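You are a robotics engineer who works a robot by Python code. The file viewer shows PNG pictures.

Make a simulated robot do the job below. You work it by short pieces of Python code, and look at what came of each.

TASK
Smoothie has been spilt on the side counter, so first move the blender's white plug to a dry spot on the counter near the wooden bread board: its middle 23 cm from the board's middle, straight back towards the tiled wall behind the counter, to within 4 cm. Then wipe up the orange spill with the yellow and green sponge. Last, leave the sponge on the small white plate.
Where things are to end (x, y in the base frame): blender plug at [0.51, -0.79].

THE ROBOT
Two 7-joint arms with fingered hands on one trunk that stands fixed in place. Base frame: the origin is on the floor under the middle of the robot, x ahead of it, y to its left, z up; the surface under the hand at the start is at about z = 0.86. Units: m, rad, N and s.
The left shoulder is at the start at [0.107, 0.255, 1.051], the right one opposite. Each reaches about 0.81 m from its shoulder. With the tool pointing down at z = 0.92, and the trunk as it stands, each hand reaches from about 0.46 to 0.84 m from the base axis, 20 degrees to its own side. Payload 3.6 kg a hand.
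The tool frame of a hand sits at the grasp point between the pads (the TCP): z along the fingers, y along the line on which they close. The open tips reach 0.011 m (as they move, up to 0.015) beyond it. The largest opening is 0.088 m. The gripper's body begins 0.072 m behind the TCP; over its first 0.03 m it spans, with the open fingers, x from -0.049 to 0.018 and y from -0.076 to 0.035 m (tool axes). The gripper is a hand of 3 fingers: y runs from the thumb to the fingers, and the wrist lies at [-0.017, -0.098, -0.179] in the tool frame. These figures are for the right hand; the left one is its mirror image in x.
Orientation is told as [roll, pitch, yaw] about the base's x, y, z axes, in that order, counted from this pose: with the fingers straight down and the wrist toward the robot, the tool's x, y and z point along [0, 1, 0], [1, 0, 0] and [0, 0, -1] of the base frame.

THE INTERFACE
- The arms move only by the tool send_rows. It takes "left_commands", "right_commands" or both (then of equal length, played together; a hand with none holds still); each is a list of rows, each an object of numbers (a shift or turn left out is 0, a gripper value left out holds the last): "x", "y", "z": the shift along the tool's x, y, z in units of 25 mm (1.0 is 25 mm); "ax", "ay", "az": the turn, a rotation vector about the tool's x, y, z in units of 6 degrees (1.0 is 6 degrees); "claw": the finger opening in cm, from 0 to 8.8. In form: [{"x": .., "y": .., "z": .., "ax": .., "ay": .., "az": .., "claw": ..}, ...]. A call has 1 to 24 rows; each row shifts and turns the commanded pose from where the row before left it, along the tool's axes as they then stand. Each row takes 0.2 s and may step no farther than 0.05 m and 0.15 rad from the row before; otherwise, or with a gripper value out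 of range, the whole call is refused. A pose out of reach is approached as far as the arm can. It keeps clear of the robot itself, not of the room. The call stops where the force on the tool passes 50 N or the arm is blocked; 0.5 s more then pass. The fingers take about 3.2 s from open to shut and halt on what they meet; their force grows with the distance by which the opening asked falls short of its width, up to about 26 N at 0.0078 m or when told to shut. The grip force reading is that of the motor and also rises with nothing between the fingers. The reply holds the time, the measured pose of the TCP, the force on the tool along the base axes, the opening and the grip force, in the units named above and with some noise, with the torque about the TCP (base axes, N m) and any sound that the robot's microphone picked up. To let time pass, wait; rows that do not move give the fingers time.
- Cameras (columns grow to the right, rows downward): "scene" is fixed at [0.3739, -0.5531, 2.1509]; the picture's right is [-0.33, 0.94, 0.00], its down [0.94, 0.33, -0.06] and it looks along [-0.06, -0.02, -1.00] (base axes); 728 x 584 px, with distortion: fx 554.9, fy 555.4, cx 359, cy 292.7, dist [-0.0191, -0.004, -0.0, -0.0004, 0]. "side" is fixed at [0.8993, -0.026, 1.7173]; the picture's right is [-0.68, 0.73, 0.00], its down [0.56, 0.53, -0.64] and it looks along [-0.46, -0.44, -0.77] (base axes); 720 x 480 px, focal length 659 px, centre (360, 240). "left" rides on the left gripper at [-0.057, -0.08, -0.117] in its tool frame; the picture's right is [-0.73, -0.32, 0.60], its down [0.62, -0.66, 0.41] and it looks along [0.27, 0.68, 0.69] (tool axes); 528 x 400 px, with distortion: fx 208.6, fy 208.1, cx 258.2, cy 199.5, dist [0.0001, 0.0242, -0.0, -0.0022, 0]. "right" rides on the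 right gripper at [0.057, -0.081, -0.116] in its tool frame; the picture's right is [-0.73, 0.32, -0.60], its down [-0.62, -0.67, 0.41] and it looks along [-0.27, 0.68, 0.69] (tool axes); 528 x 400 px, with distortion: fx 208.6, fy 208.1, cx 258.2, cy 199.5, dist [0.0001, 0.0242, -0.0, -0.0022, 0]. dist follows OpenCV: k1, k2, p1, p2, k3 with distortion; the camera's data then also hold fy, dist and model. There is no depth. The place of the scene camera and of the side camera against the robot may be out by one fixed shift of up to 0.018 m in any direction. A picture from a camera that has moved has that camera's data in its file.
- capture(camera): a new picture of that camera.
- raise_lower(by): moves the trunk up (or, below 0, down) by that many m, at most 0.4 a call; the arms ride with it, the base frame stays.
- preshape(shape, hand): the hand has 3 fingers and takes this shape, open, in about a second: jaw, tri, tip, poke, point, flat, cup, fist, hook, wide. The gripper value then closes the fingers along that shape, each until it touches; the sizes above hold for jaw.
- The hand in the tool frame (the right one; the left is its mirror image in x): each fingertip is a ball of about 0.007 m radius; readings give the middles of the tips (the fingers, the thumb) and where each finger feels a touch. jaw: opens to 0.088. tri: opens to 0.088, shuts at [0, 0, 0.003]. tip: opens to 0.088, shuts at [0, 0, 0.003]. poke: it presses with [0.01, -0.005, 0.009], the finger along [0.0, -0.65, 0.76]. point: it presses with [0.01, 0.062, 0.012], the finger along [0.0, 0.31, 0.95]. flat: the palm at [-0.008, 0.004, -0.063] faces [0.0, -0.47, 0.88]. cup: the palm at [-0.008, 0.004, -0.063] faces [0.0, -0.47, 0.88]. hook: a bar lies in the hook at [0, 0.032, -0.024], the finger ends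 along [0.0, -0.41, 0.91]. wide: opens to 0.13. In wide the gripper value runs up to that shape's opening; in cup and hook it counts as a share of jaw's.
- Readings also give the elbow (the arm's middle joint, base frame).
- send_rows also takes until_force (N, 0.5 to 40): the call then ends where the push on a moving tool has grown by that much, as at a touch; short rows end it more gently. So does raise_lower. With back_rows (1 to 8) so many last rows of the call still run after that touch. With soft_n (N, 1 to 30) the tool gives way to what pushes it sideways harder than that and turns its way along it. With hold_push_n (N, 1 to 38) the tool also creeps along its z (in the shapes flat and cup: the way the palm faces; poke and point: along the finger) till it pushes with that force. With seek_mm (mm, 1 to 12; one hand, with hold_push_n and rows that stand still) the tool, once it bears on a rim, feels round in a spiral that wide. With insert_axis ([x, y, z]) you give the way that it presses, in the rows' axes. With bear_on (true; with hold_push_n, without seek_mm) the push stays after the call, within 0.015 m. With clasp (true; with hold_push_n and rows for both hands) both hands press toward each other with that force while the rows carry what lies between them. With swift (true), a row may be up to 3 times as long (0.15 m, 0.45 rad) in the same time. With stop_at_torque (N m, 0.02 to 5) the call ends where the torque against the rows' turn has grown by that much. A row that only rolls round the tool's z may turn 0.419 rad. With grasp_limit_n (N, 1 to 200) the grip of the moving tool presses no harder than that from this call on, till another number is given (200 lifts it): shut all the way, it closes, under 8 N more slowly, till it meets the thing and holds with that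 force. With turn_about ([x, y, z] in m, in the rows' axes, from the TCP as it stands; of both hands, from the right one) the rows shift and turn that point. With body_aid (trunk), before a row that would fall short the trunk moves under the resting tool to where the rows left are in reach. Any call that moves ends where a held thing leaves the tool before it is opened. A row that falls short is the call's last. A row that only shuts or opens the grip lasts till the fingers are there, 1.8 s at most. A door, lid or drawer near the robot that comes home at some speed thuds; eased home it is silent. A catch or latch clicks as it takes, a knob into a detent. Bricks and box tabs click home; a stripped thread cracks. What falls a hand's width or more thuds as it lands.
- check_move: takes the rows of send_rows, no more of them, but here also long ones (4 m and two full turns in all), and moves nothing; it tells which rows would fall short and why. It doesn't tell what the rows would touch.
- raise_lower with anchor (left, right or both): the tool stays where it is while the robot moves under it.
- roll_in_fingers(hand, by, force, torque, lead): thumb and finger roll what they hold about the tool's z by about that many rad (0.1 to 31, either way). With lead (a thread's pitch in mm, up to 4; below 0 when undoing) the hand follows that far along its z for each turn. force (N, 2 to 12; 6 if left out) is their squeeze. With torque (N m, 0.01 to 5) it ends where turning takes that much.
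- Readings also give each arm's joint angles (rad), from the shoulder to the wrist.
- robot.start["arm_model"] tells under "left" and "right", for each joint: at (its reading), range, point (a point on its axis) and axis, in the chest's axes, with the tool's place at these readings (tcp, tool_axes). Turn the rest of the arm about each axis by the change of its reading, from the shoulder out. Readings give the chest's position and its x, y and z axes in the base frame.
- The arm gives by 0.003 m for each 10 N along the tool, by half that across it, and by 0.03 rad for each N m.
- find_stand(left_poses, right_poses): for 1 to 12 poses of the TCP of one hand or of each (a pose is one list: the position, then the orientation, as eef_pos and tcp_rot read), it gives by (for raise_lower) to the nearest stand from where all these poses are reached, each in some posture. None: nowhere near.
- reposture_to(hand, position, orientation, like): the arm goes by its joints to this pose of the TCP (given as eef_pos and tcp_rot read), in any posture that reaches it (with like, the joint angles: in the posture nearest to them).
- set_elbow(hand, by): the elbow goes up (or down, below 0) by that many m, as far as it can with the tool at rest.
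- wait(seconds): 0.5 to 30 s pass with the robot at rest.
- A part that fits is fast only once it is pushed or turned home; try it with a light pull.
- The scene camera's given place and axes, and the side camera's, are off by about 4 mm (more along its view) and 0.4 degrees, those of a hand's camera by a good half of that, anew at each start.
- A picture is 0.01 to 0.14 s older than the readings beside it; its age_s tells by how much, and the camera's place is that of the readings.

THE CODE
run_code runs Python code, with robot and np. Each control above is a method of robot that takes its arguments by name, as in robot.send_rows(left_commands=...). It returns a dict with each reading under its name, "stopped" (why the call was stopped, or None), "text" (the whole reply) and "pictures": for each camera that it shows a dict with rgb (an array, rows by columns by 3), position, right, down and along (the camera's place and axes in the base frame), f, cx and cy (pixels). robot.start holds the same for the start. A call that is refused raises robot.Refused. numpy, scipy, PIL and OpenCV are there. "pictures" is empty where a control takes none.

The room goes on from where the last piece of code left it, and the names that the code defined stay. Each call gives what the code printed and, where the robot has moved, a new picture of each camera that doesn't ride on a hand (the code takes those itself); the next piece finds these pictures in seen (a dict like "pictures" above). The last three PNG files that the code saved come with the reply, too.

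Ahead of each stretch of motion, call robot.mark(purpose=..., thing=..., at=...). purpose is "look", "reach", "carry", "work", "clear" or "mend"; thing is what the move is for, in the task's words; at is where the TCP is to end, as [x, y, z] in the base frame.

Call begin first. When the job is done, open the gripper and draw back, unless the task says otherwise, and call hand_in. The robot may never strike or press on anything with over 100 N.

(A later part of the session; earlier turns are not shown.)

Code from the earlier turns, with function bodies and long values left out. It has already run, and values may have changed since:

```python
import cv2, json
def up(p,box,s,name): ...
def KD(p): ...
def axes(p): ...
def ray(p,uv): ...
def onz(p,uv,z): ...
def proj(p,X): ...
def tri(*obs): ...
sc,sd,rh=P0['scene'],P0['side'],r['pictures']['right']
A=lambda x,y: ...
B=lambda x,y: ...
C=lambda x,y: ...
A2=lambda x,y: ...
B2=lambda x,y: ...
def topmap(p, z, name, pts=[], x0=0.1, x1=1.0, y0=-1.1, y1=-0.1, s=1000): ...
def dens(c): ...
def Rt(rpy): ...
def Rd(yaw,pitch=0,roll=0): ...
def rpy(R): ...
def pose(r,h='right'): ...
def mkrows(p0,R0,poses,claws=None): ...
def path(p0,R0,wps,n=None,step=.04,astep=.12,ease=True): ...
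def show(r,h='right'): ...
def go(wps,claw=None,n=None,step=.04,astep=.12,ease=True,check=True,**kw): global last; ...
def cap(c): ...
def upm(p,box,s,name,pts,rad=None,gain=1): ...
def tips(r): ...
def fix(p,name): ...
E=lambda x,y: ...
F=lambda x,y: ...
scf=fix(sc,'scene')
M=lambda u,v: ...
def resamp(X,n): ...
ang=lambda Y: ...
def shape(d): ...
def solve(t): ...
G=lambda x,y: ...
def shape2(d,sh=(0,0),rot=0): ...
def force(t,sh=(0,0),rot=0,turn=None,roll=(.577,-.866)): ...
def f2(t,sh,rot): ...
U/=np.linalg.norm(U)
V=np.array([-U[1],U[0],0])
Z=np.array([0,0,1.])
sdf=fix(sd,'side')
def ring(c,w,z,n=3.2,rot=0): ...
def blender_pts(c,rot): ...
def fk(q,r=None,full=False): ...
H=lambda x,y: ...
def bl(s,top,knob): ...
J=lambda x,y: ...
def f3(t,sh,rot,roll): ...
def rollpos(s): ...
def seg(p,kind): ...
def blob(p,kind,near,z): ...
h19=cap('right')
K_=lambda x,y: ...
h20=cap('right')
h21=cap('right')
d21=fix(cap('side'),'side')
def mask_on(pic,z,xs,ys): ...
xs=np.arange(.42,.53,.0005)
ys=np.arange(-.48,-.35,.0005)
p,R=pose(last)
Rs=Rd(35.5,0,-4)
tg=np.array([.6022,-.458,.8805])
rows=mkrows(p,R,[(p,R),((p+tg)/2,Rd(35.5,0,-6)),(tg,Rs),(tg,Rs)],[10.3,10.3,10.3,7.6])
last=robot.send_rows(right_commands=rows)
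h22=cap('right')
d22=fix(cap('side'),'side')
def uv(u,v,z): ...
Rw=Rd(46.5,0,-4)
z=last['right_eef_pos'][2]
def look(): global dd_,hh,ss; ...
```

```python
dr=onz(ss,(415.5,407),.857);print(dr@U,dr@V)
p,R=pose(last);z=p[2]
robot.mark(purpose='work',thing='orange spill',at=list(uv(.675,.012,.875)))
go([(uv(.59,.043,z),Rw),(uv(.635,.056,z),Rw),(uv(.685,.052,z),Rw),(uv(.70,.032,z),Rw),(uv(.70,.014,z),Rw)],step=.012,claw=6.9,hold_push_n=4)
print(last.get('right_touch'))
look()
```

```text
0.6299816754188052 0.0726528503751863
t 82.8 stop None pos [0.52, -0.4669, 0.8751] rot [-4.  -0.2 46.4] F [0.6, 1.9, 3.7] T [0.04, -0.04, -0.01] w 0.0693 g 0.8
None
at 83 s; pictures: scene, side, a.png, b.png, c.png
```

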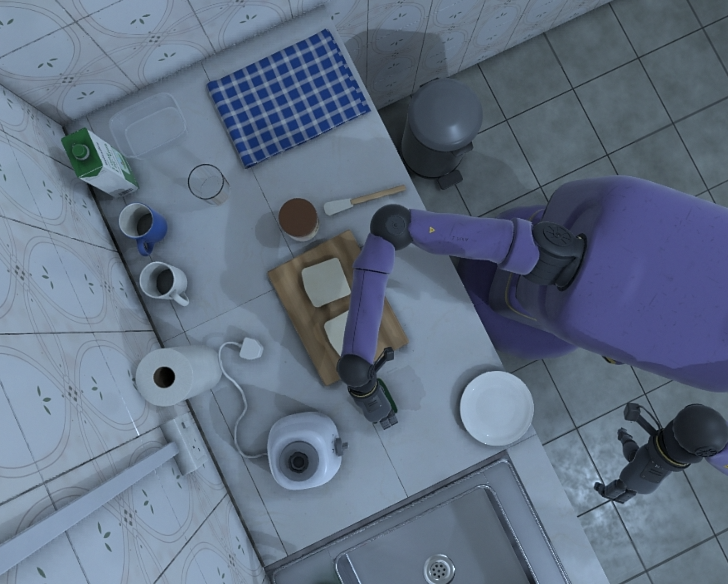

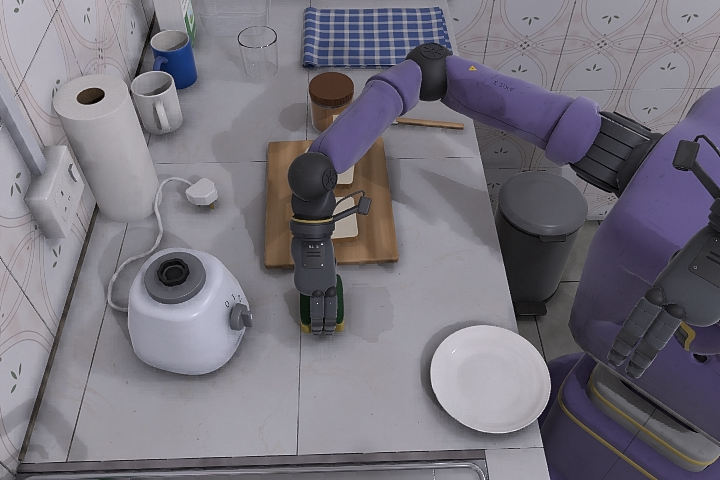

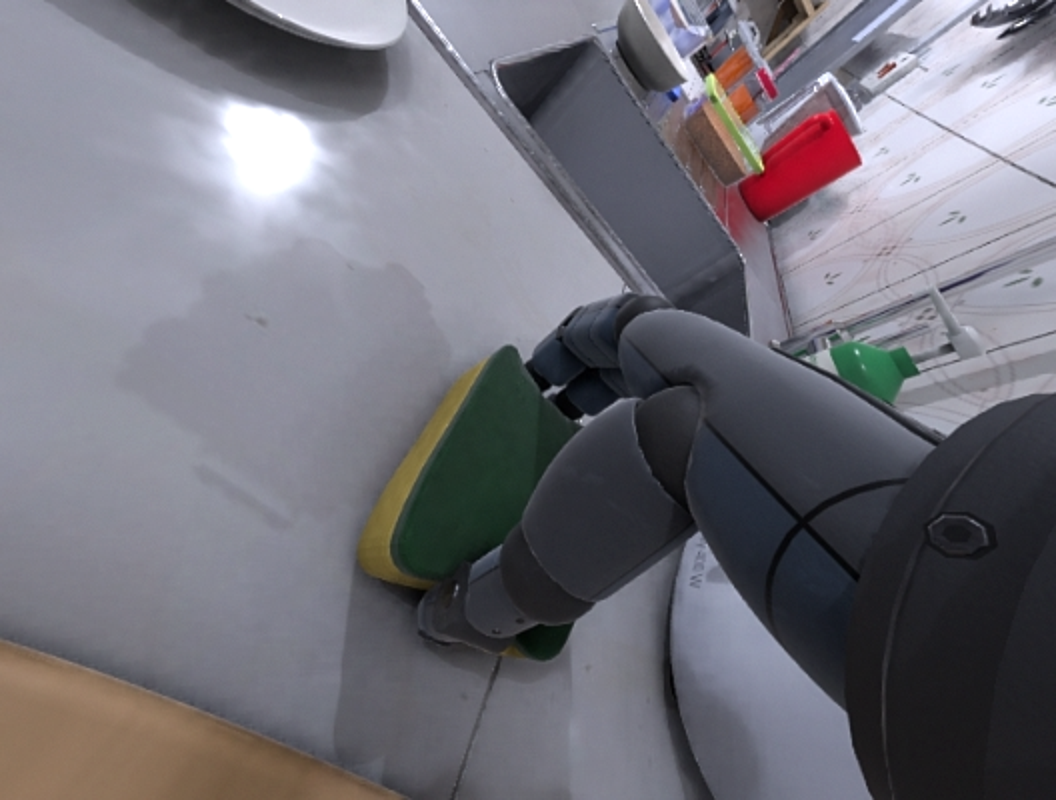

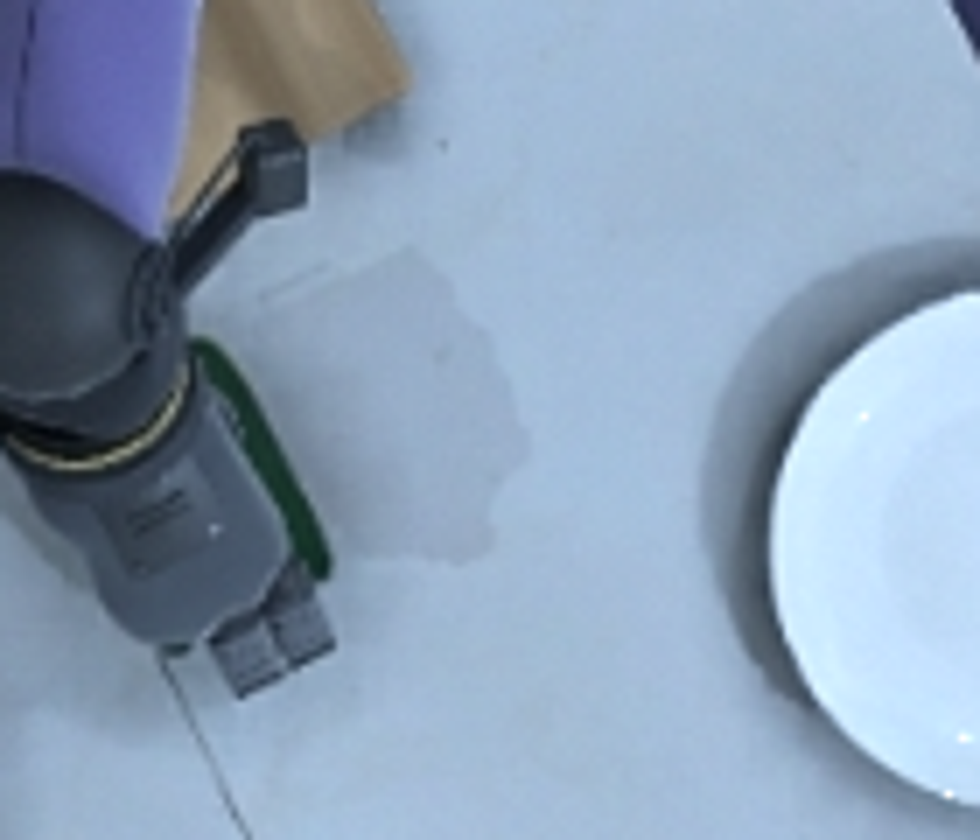

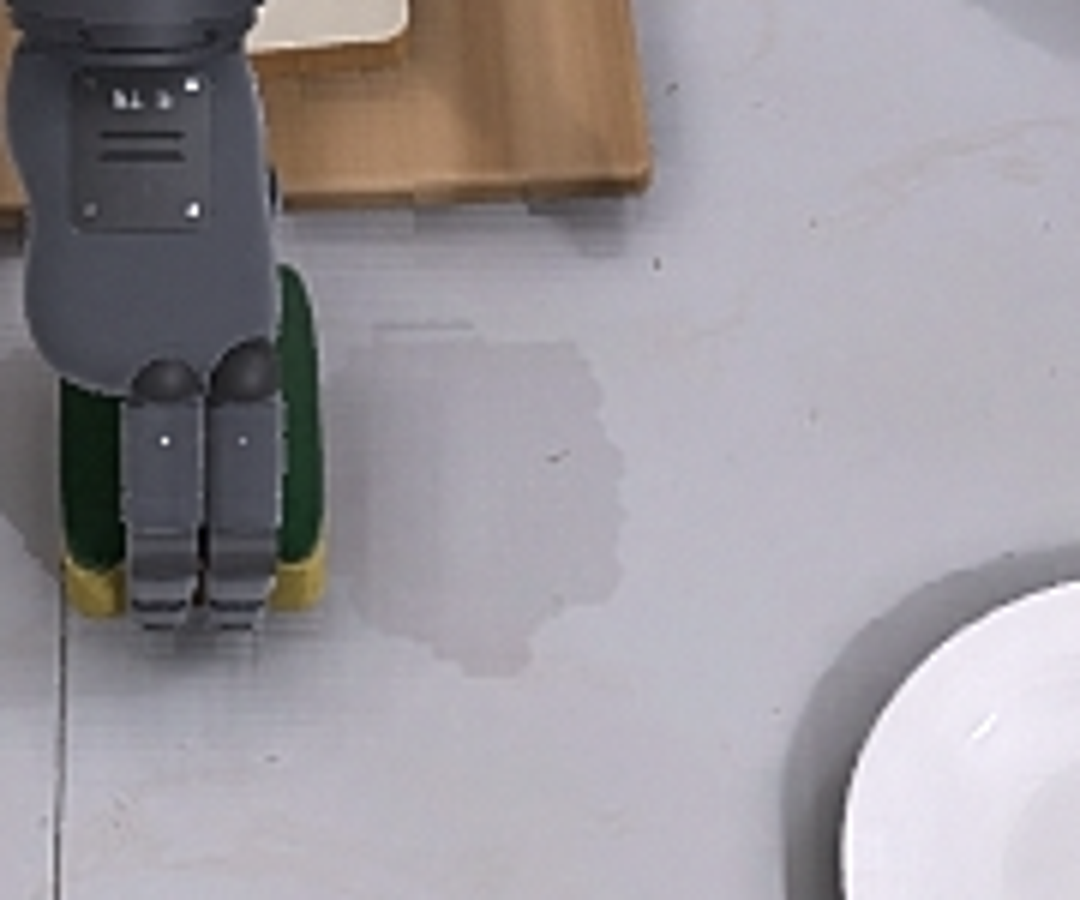

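```python
d_before=dd_
p,R=pose(last);z=p[2]
robot.mark(purpose='work',thing='orange spill',at=list(uv(.555,.015,.875)))
go([(uv(.675,.004,z),Rw),(uv(.62,.004,z),Rw),(uv(.555,.015,z),Rw)],step=.012,hold_push_n=4)
print(last.get('right_touch'))
look()
# plate rim
def platefit(s):
    g=s['rgb'].astype(float).mean(2);c=np.array([496.5,407.5]);P=[]
    for a in np.linspace(0,2*np.pi,72,endpoint=False):
        rr=np.arange(32,42,.25);d=np.array([np.cos(a),np.sin(a)]);q=(c+rr[:,None]*d).astype(np.float32)
        v=cv2.remap(g.astype(np.float32),q[None,:,0],q[None,:,1],cv2.INTER_LINEAR)[0];P.append(c+d*rr[np.gradient(v).argmin()])
    X=np.array([onz(s,q,.875) for q in P]);return X.mean(0),np.linalg.norm(X-X.mean(0),axis=1).mean()
print(platefit(scf),platefit(ss),tri((scf,(496.5,407.5)),(sdf,(490,378))))
```

```text
t 86.2 stop None pos [0.415, -0.3718, 0.8715] rot [-4.1 -0.1 46.4] F [1.4, -2.2, 4.6] T [-0.01, -0.01, 0.02] w 0.0687 g 0.2
None
(array([ 0.4476, -0.2056,  0.875 ]), np.float64(0.08473799667732367)) (array([ 0.4476, -0.2056,  0.875 ]), np.float64(0.08470646113333963)) (array([ 0.4463, -0.2039,  0.8729]), [0.0017, 0.0017])
at 86 s; pictures: scene, side, a.png, b.png, c.png
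```

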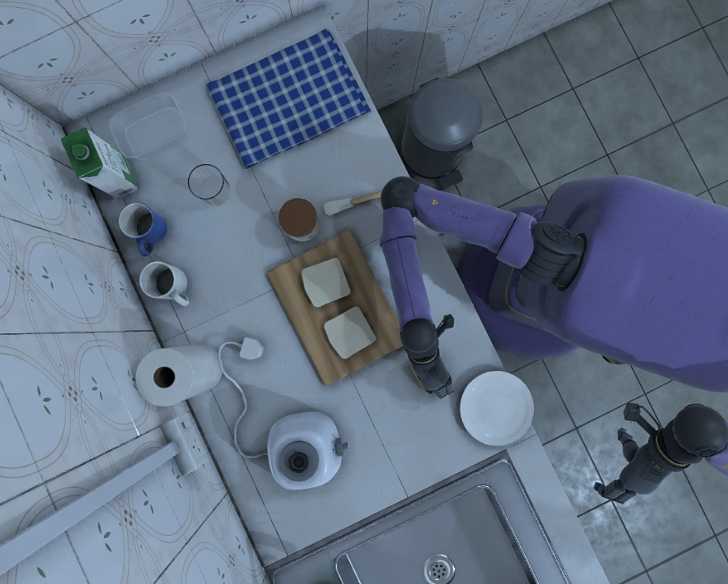

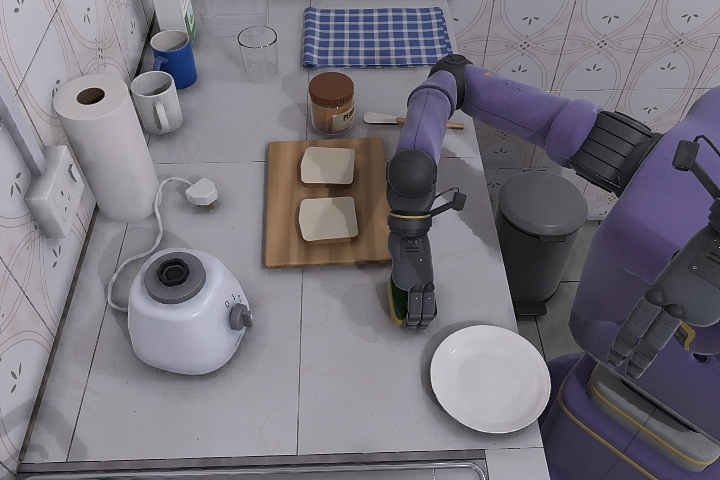

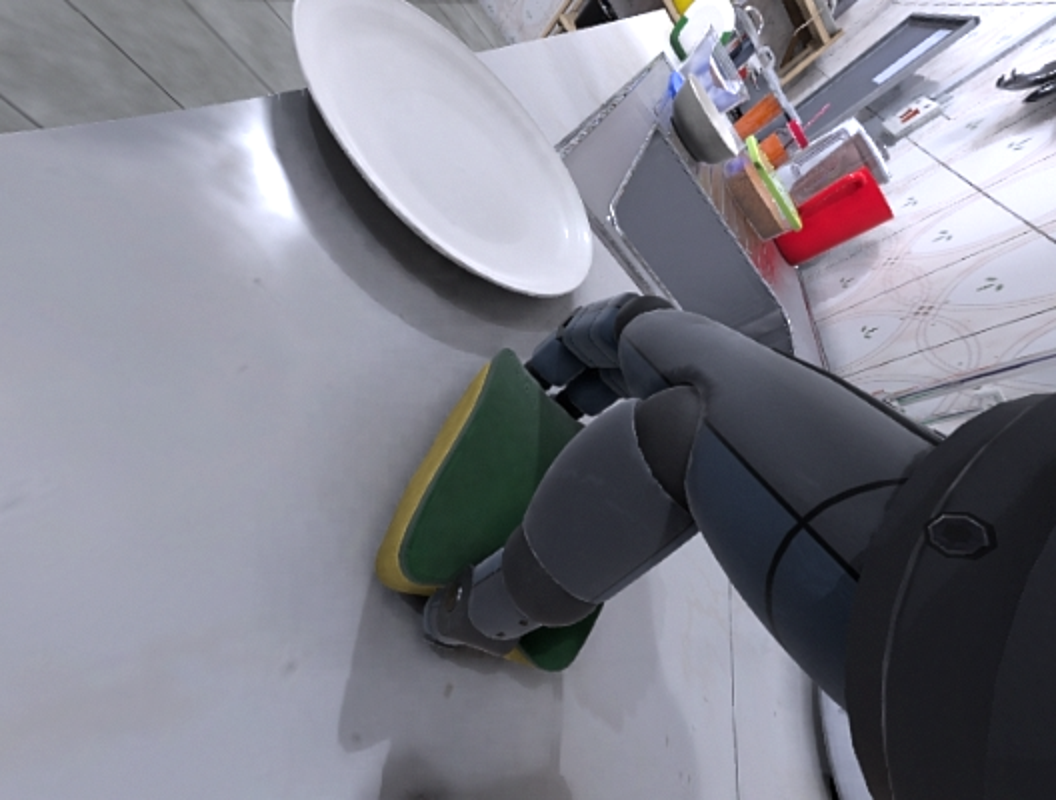

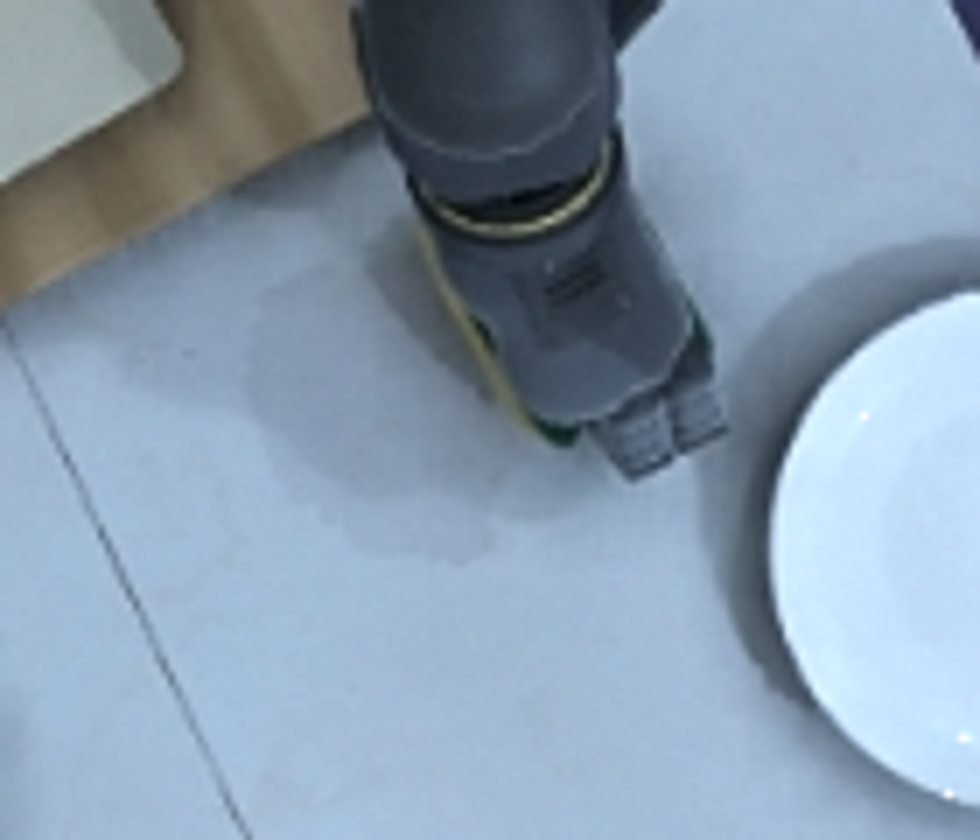

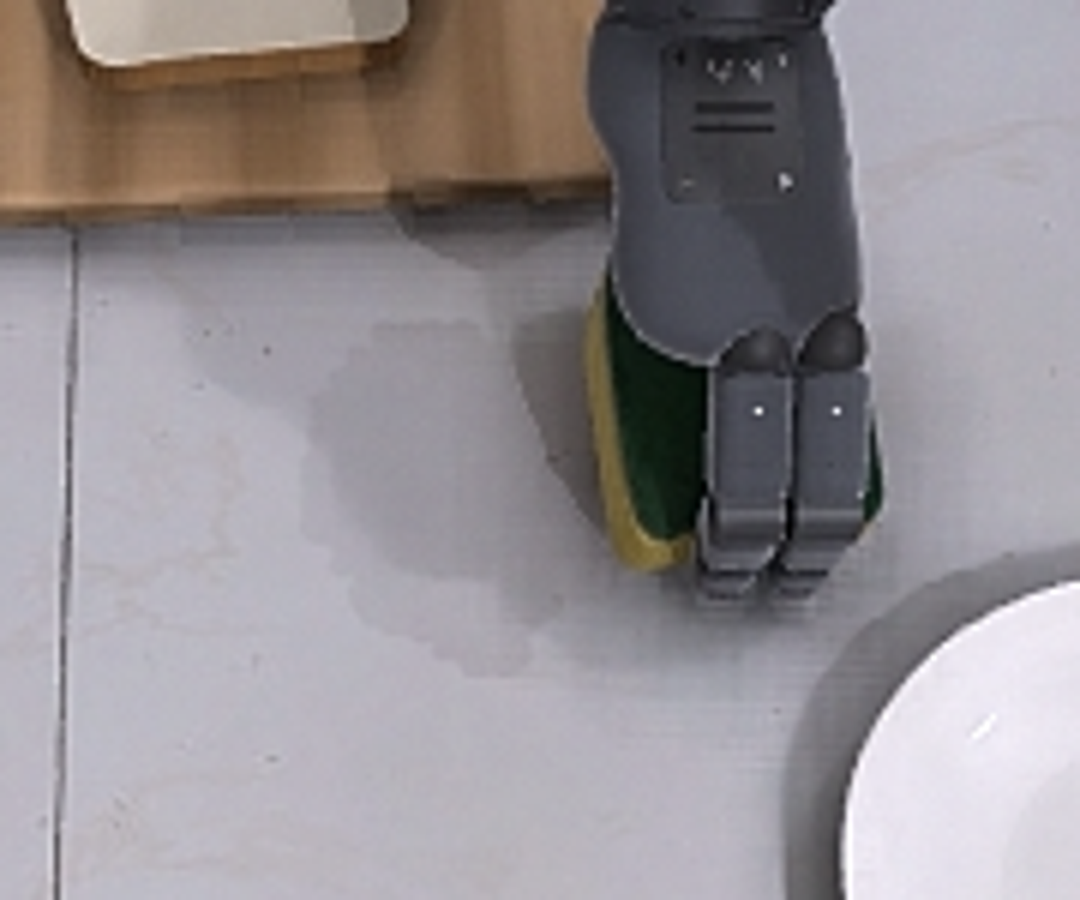

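```python
p,R=pose(last)
Rq=Rd(40,0,-4)
robot.mark(purpose='carry',thing='yellow and green sponge',at=[.447,-.206,.885])
go([(p+[.002,.008,.04],Rw),((.432,-.29,.932),Rd(43,0,-4)),((.446,-.213,.92),Rq),((.447,-.206,.899),Rq)],step=.025)
hh=cap('right'); ss=fix(cap('scene'),'scene'); dd_=fix(cap('side'),'side')
upm(hh,(0,0,528,400),2,'a.png',[],.007,1.1)
upm(ss,(360,330,550,460),5,'b.png',[],.007,1.3)
upm(dd_,(310,250,570,450),4,'c.png',[],.007,1.1)
```

```text
t 88.8 stop None pos [0.4455, -0.205, 0.896] rot [-3.8  0.2 40.6] F [0.5, 0.1, -0.3] T [-0.02, -0.01, 0.0] w 0.0691 g 0.3
at 89 s; pictures: scene, side, a.png, b.png, c.png
```

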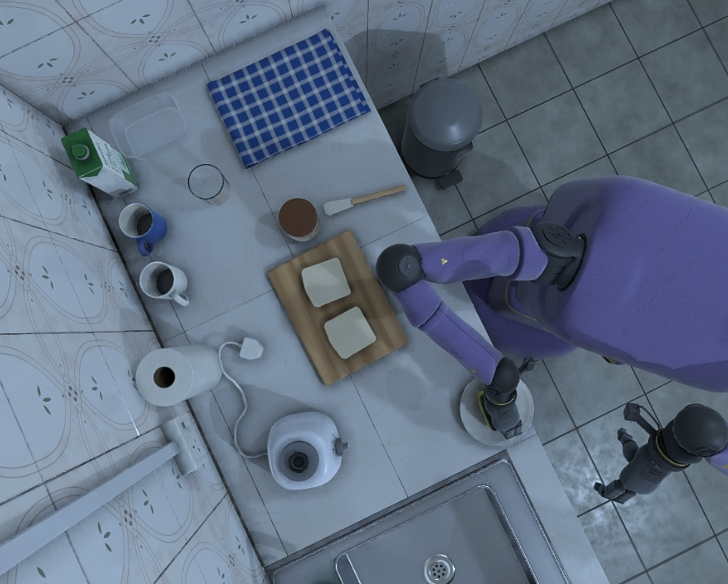

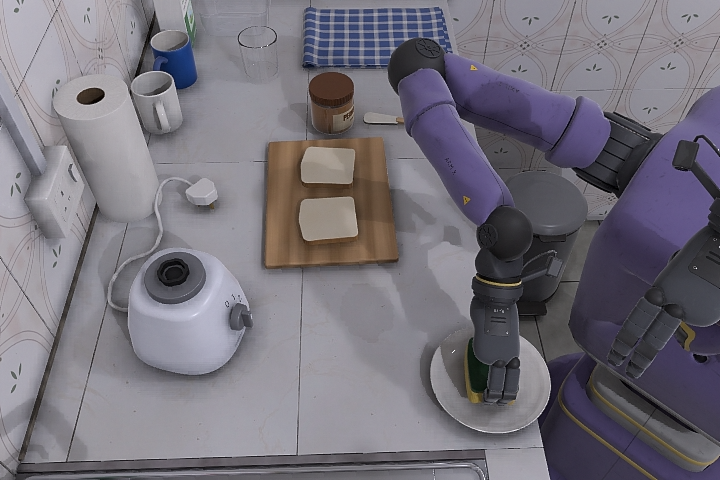

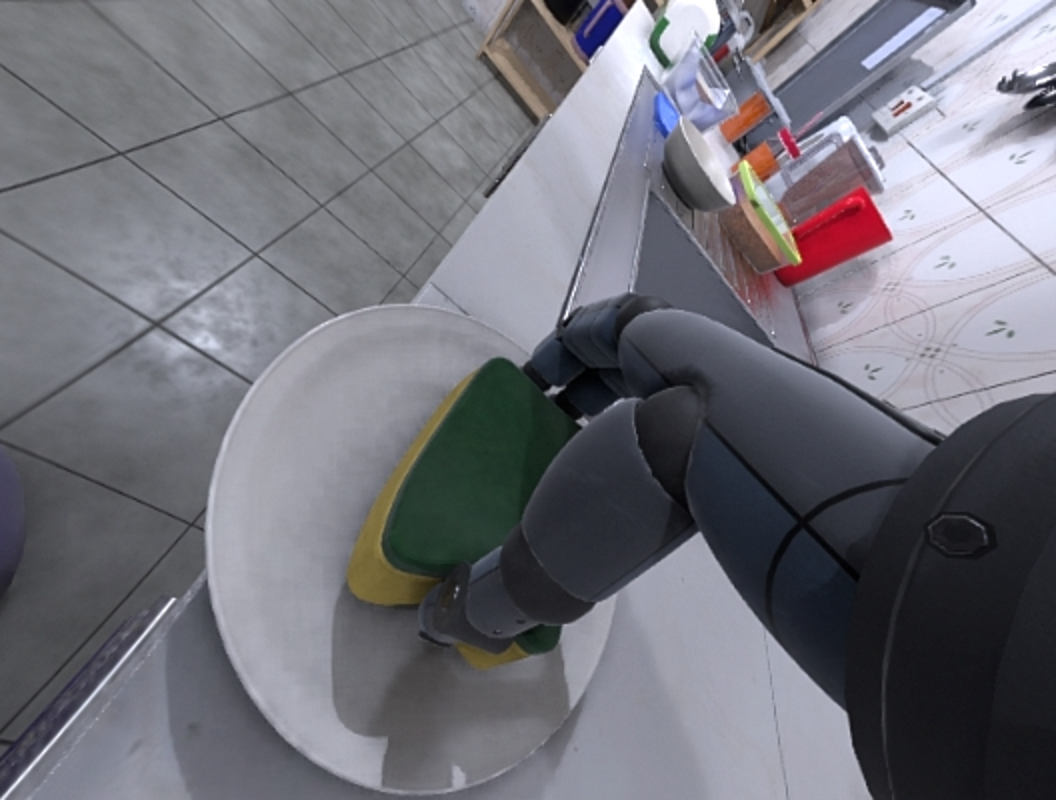

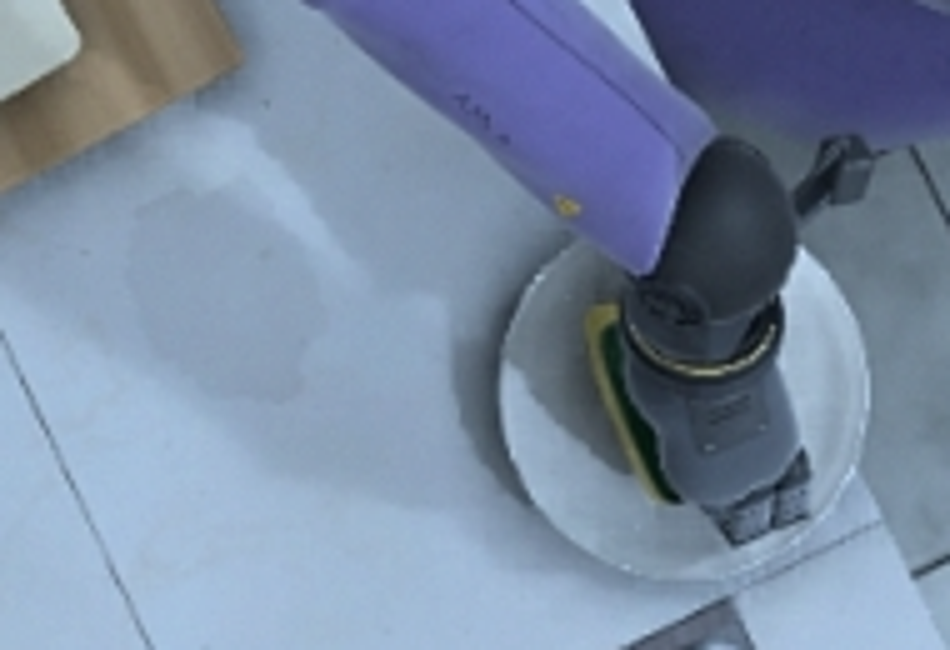

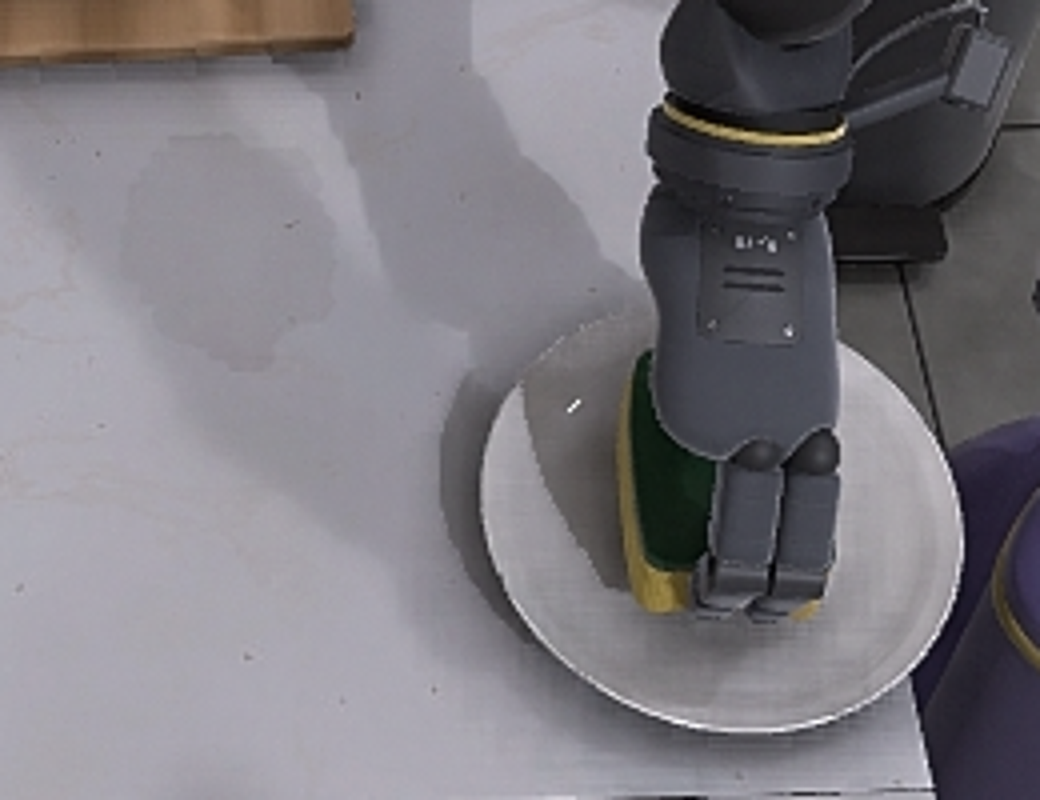

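```python
go([((.447,-.206,.8865),Rq)],n=3,ease=False,until_force=2.5)
robot.mark(purpose='clear',thing='yellow and green sponge',at=[.40,-.32,1.04])
last=robot.send_rows(right_commands=[{'claw':11.2}]); show(last); print(last['right_fingertips'])
p,R=pose(last)
if last['right_width']>.102:
    go([(p+[0,0,.045],Rq),((.43,-.25,1.0),Rd(32,0,-3)),((.40,-.32,1.04),Rd(20,0,0))],step=.025)
hh=cap('right'); ss=fix(cap('scene'),'scene'); dd_=fix(cap('side'),'side')
topmap(ss,.888,'a.png',[(.51,-.79,.04),(.51,-.79,.002)],.3,.8,-.95,-.3,1600)
upm(hh,(0,0,528,400),2,'b.png',[],.007,1.1)
upm(dd_,(310,250,570,450),4,'c.png',[],.007,1.1)
print(rollpos(ss)-rollpos(scf),platefit(ss))
```

```text
t 90.0 stop None pos [0.4452, -0.2066, 0.8879] rot [-3.6  0.1 39.6] F [0.6, 0.3, 1.5] T [-0.01, 0.03, -0.02] w 0.0691 g 0.4
t 91.1 stop None pos [0.4452, -0.2066, 0.8878] rot [-3.7  0.1 39.6] F [-0.5, 0.0, 0.8] T [0.02, 0.02, 0.05] w 0.1129 g 0.1
[[0.0102, 0.0644, -0.0038], [-0.0099, 0.064, -0.0044], [-0.0006, -0.0639, -0.0055]]
t 93.7 stop None pos [0.3998, -0.3186, 1.0382] rot [-0.1 -0.4 19.9] F [0.2, -0.3, 0.1] T [-0.01, 0.0, 0.0] w 0.1133 g 0.0
[ 0.0163 -0.0278  0.    ] (array([ 0.4473, -0.2061,  0.875 ]), np.float64(0.08572942061613895))
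at 94 s; pictures: scene, side, a.png, b.png, c.png
```

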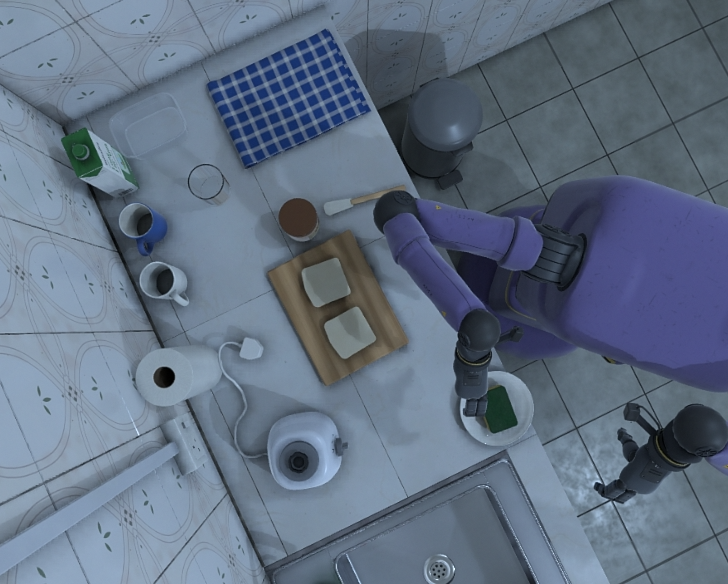

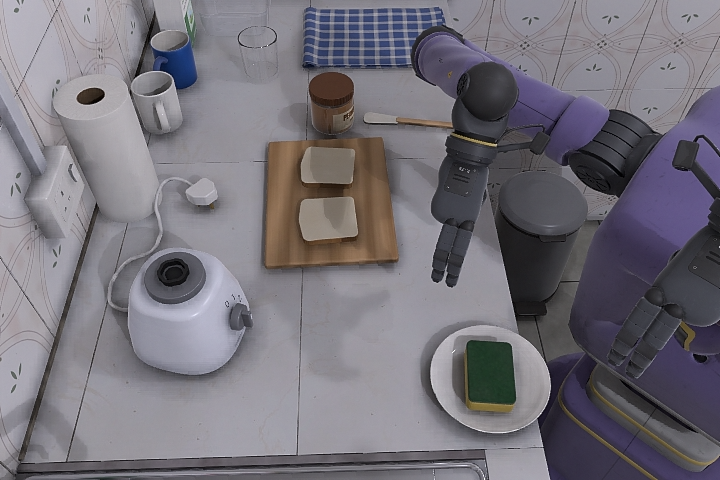

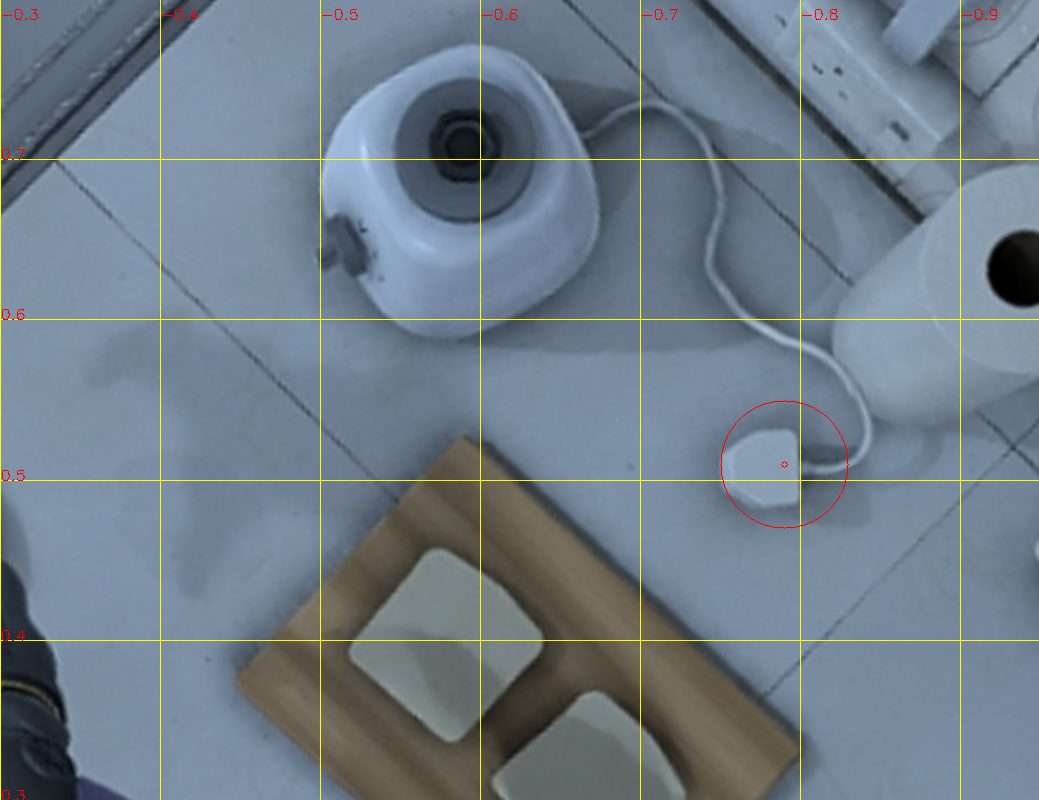

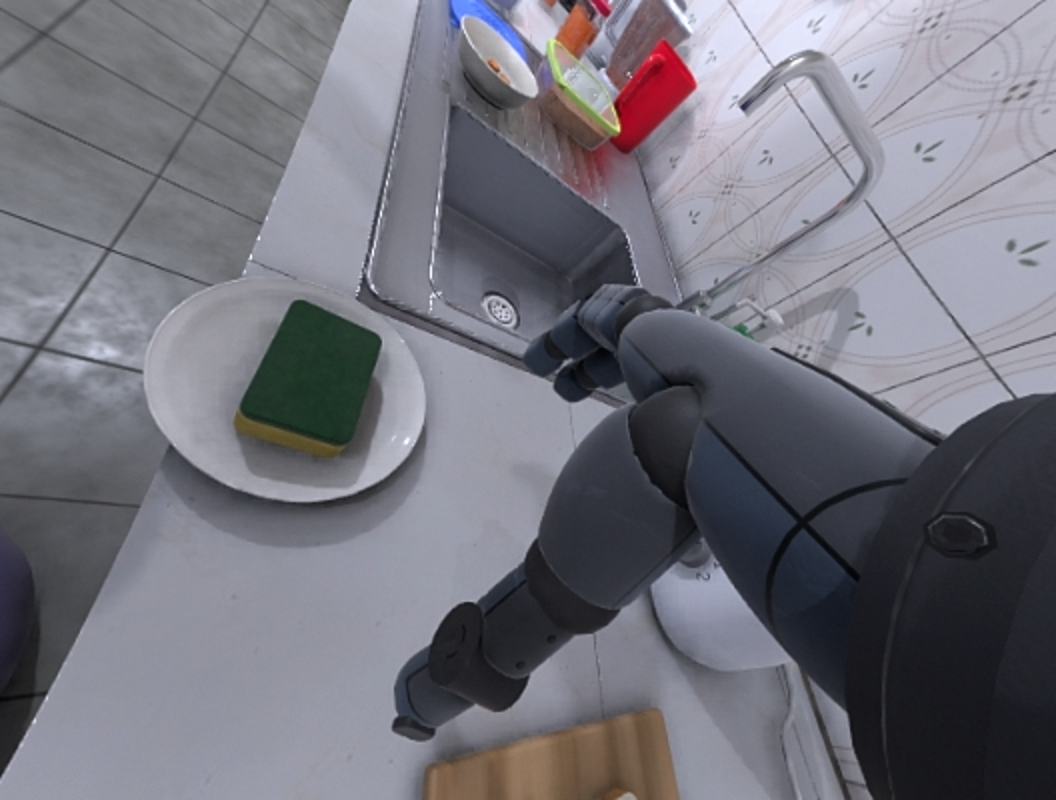

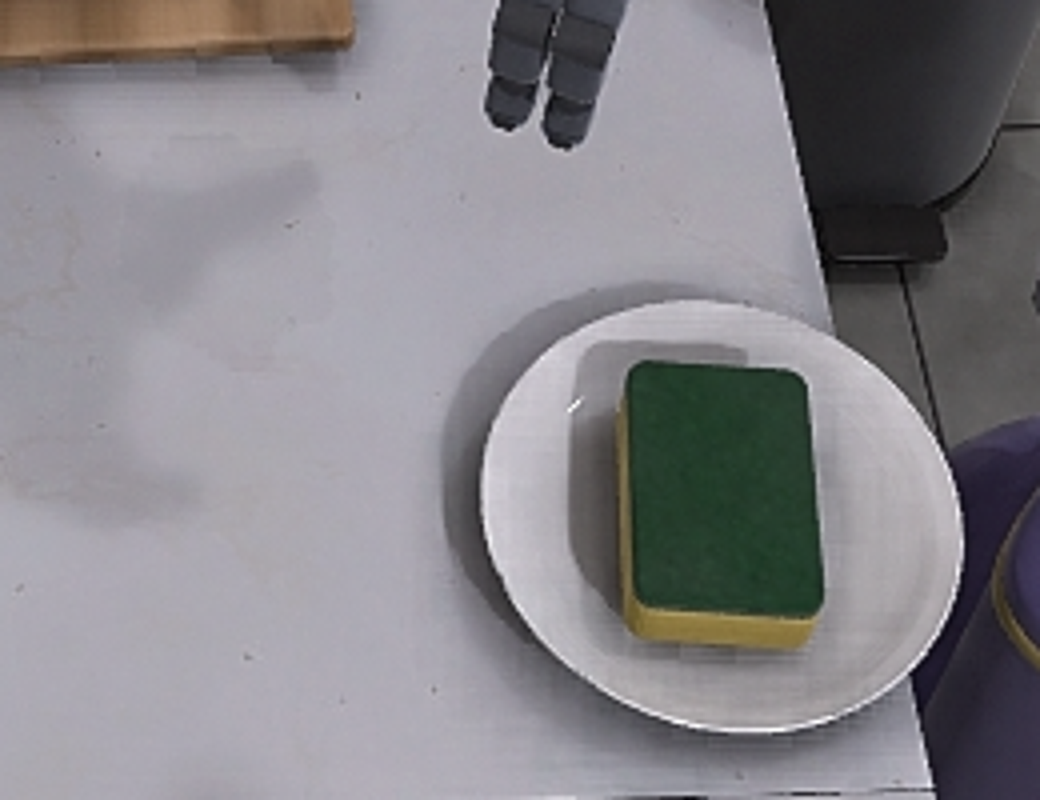

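Request:
hand_in()

```text
Handed in.
```

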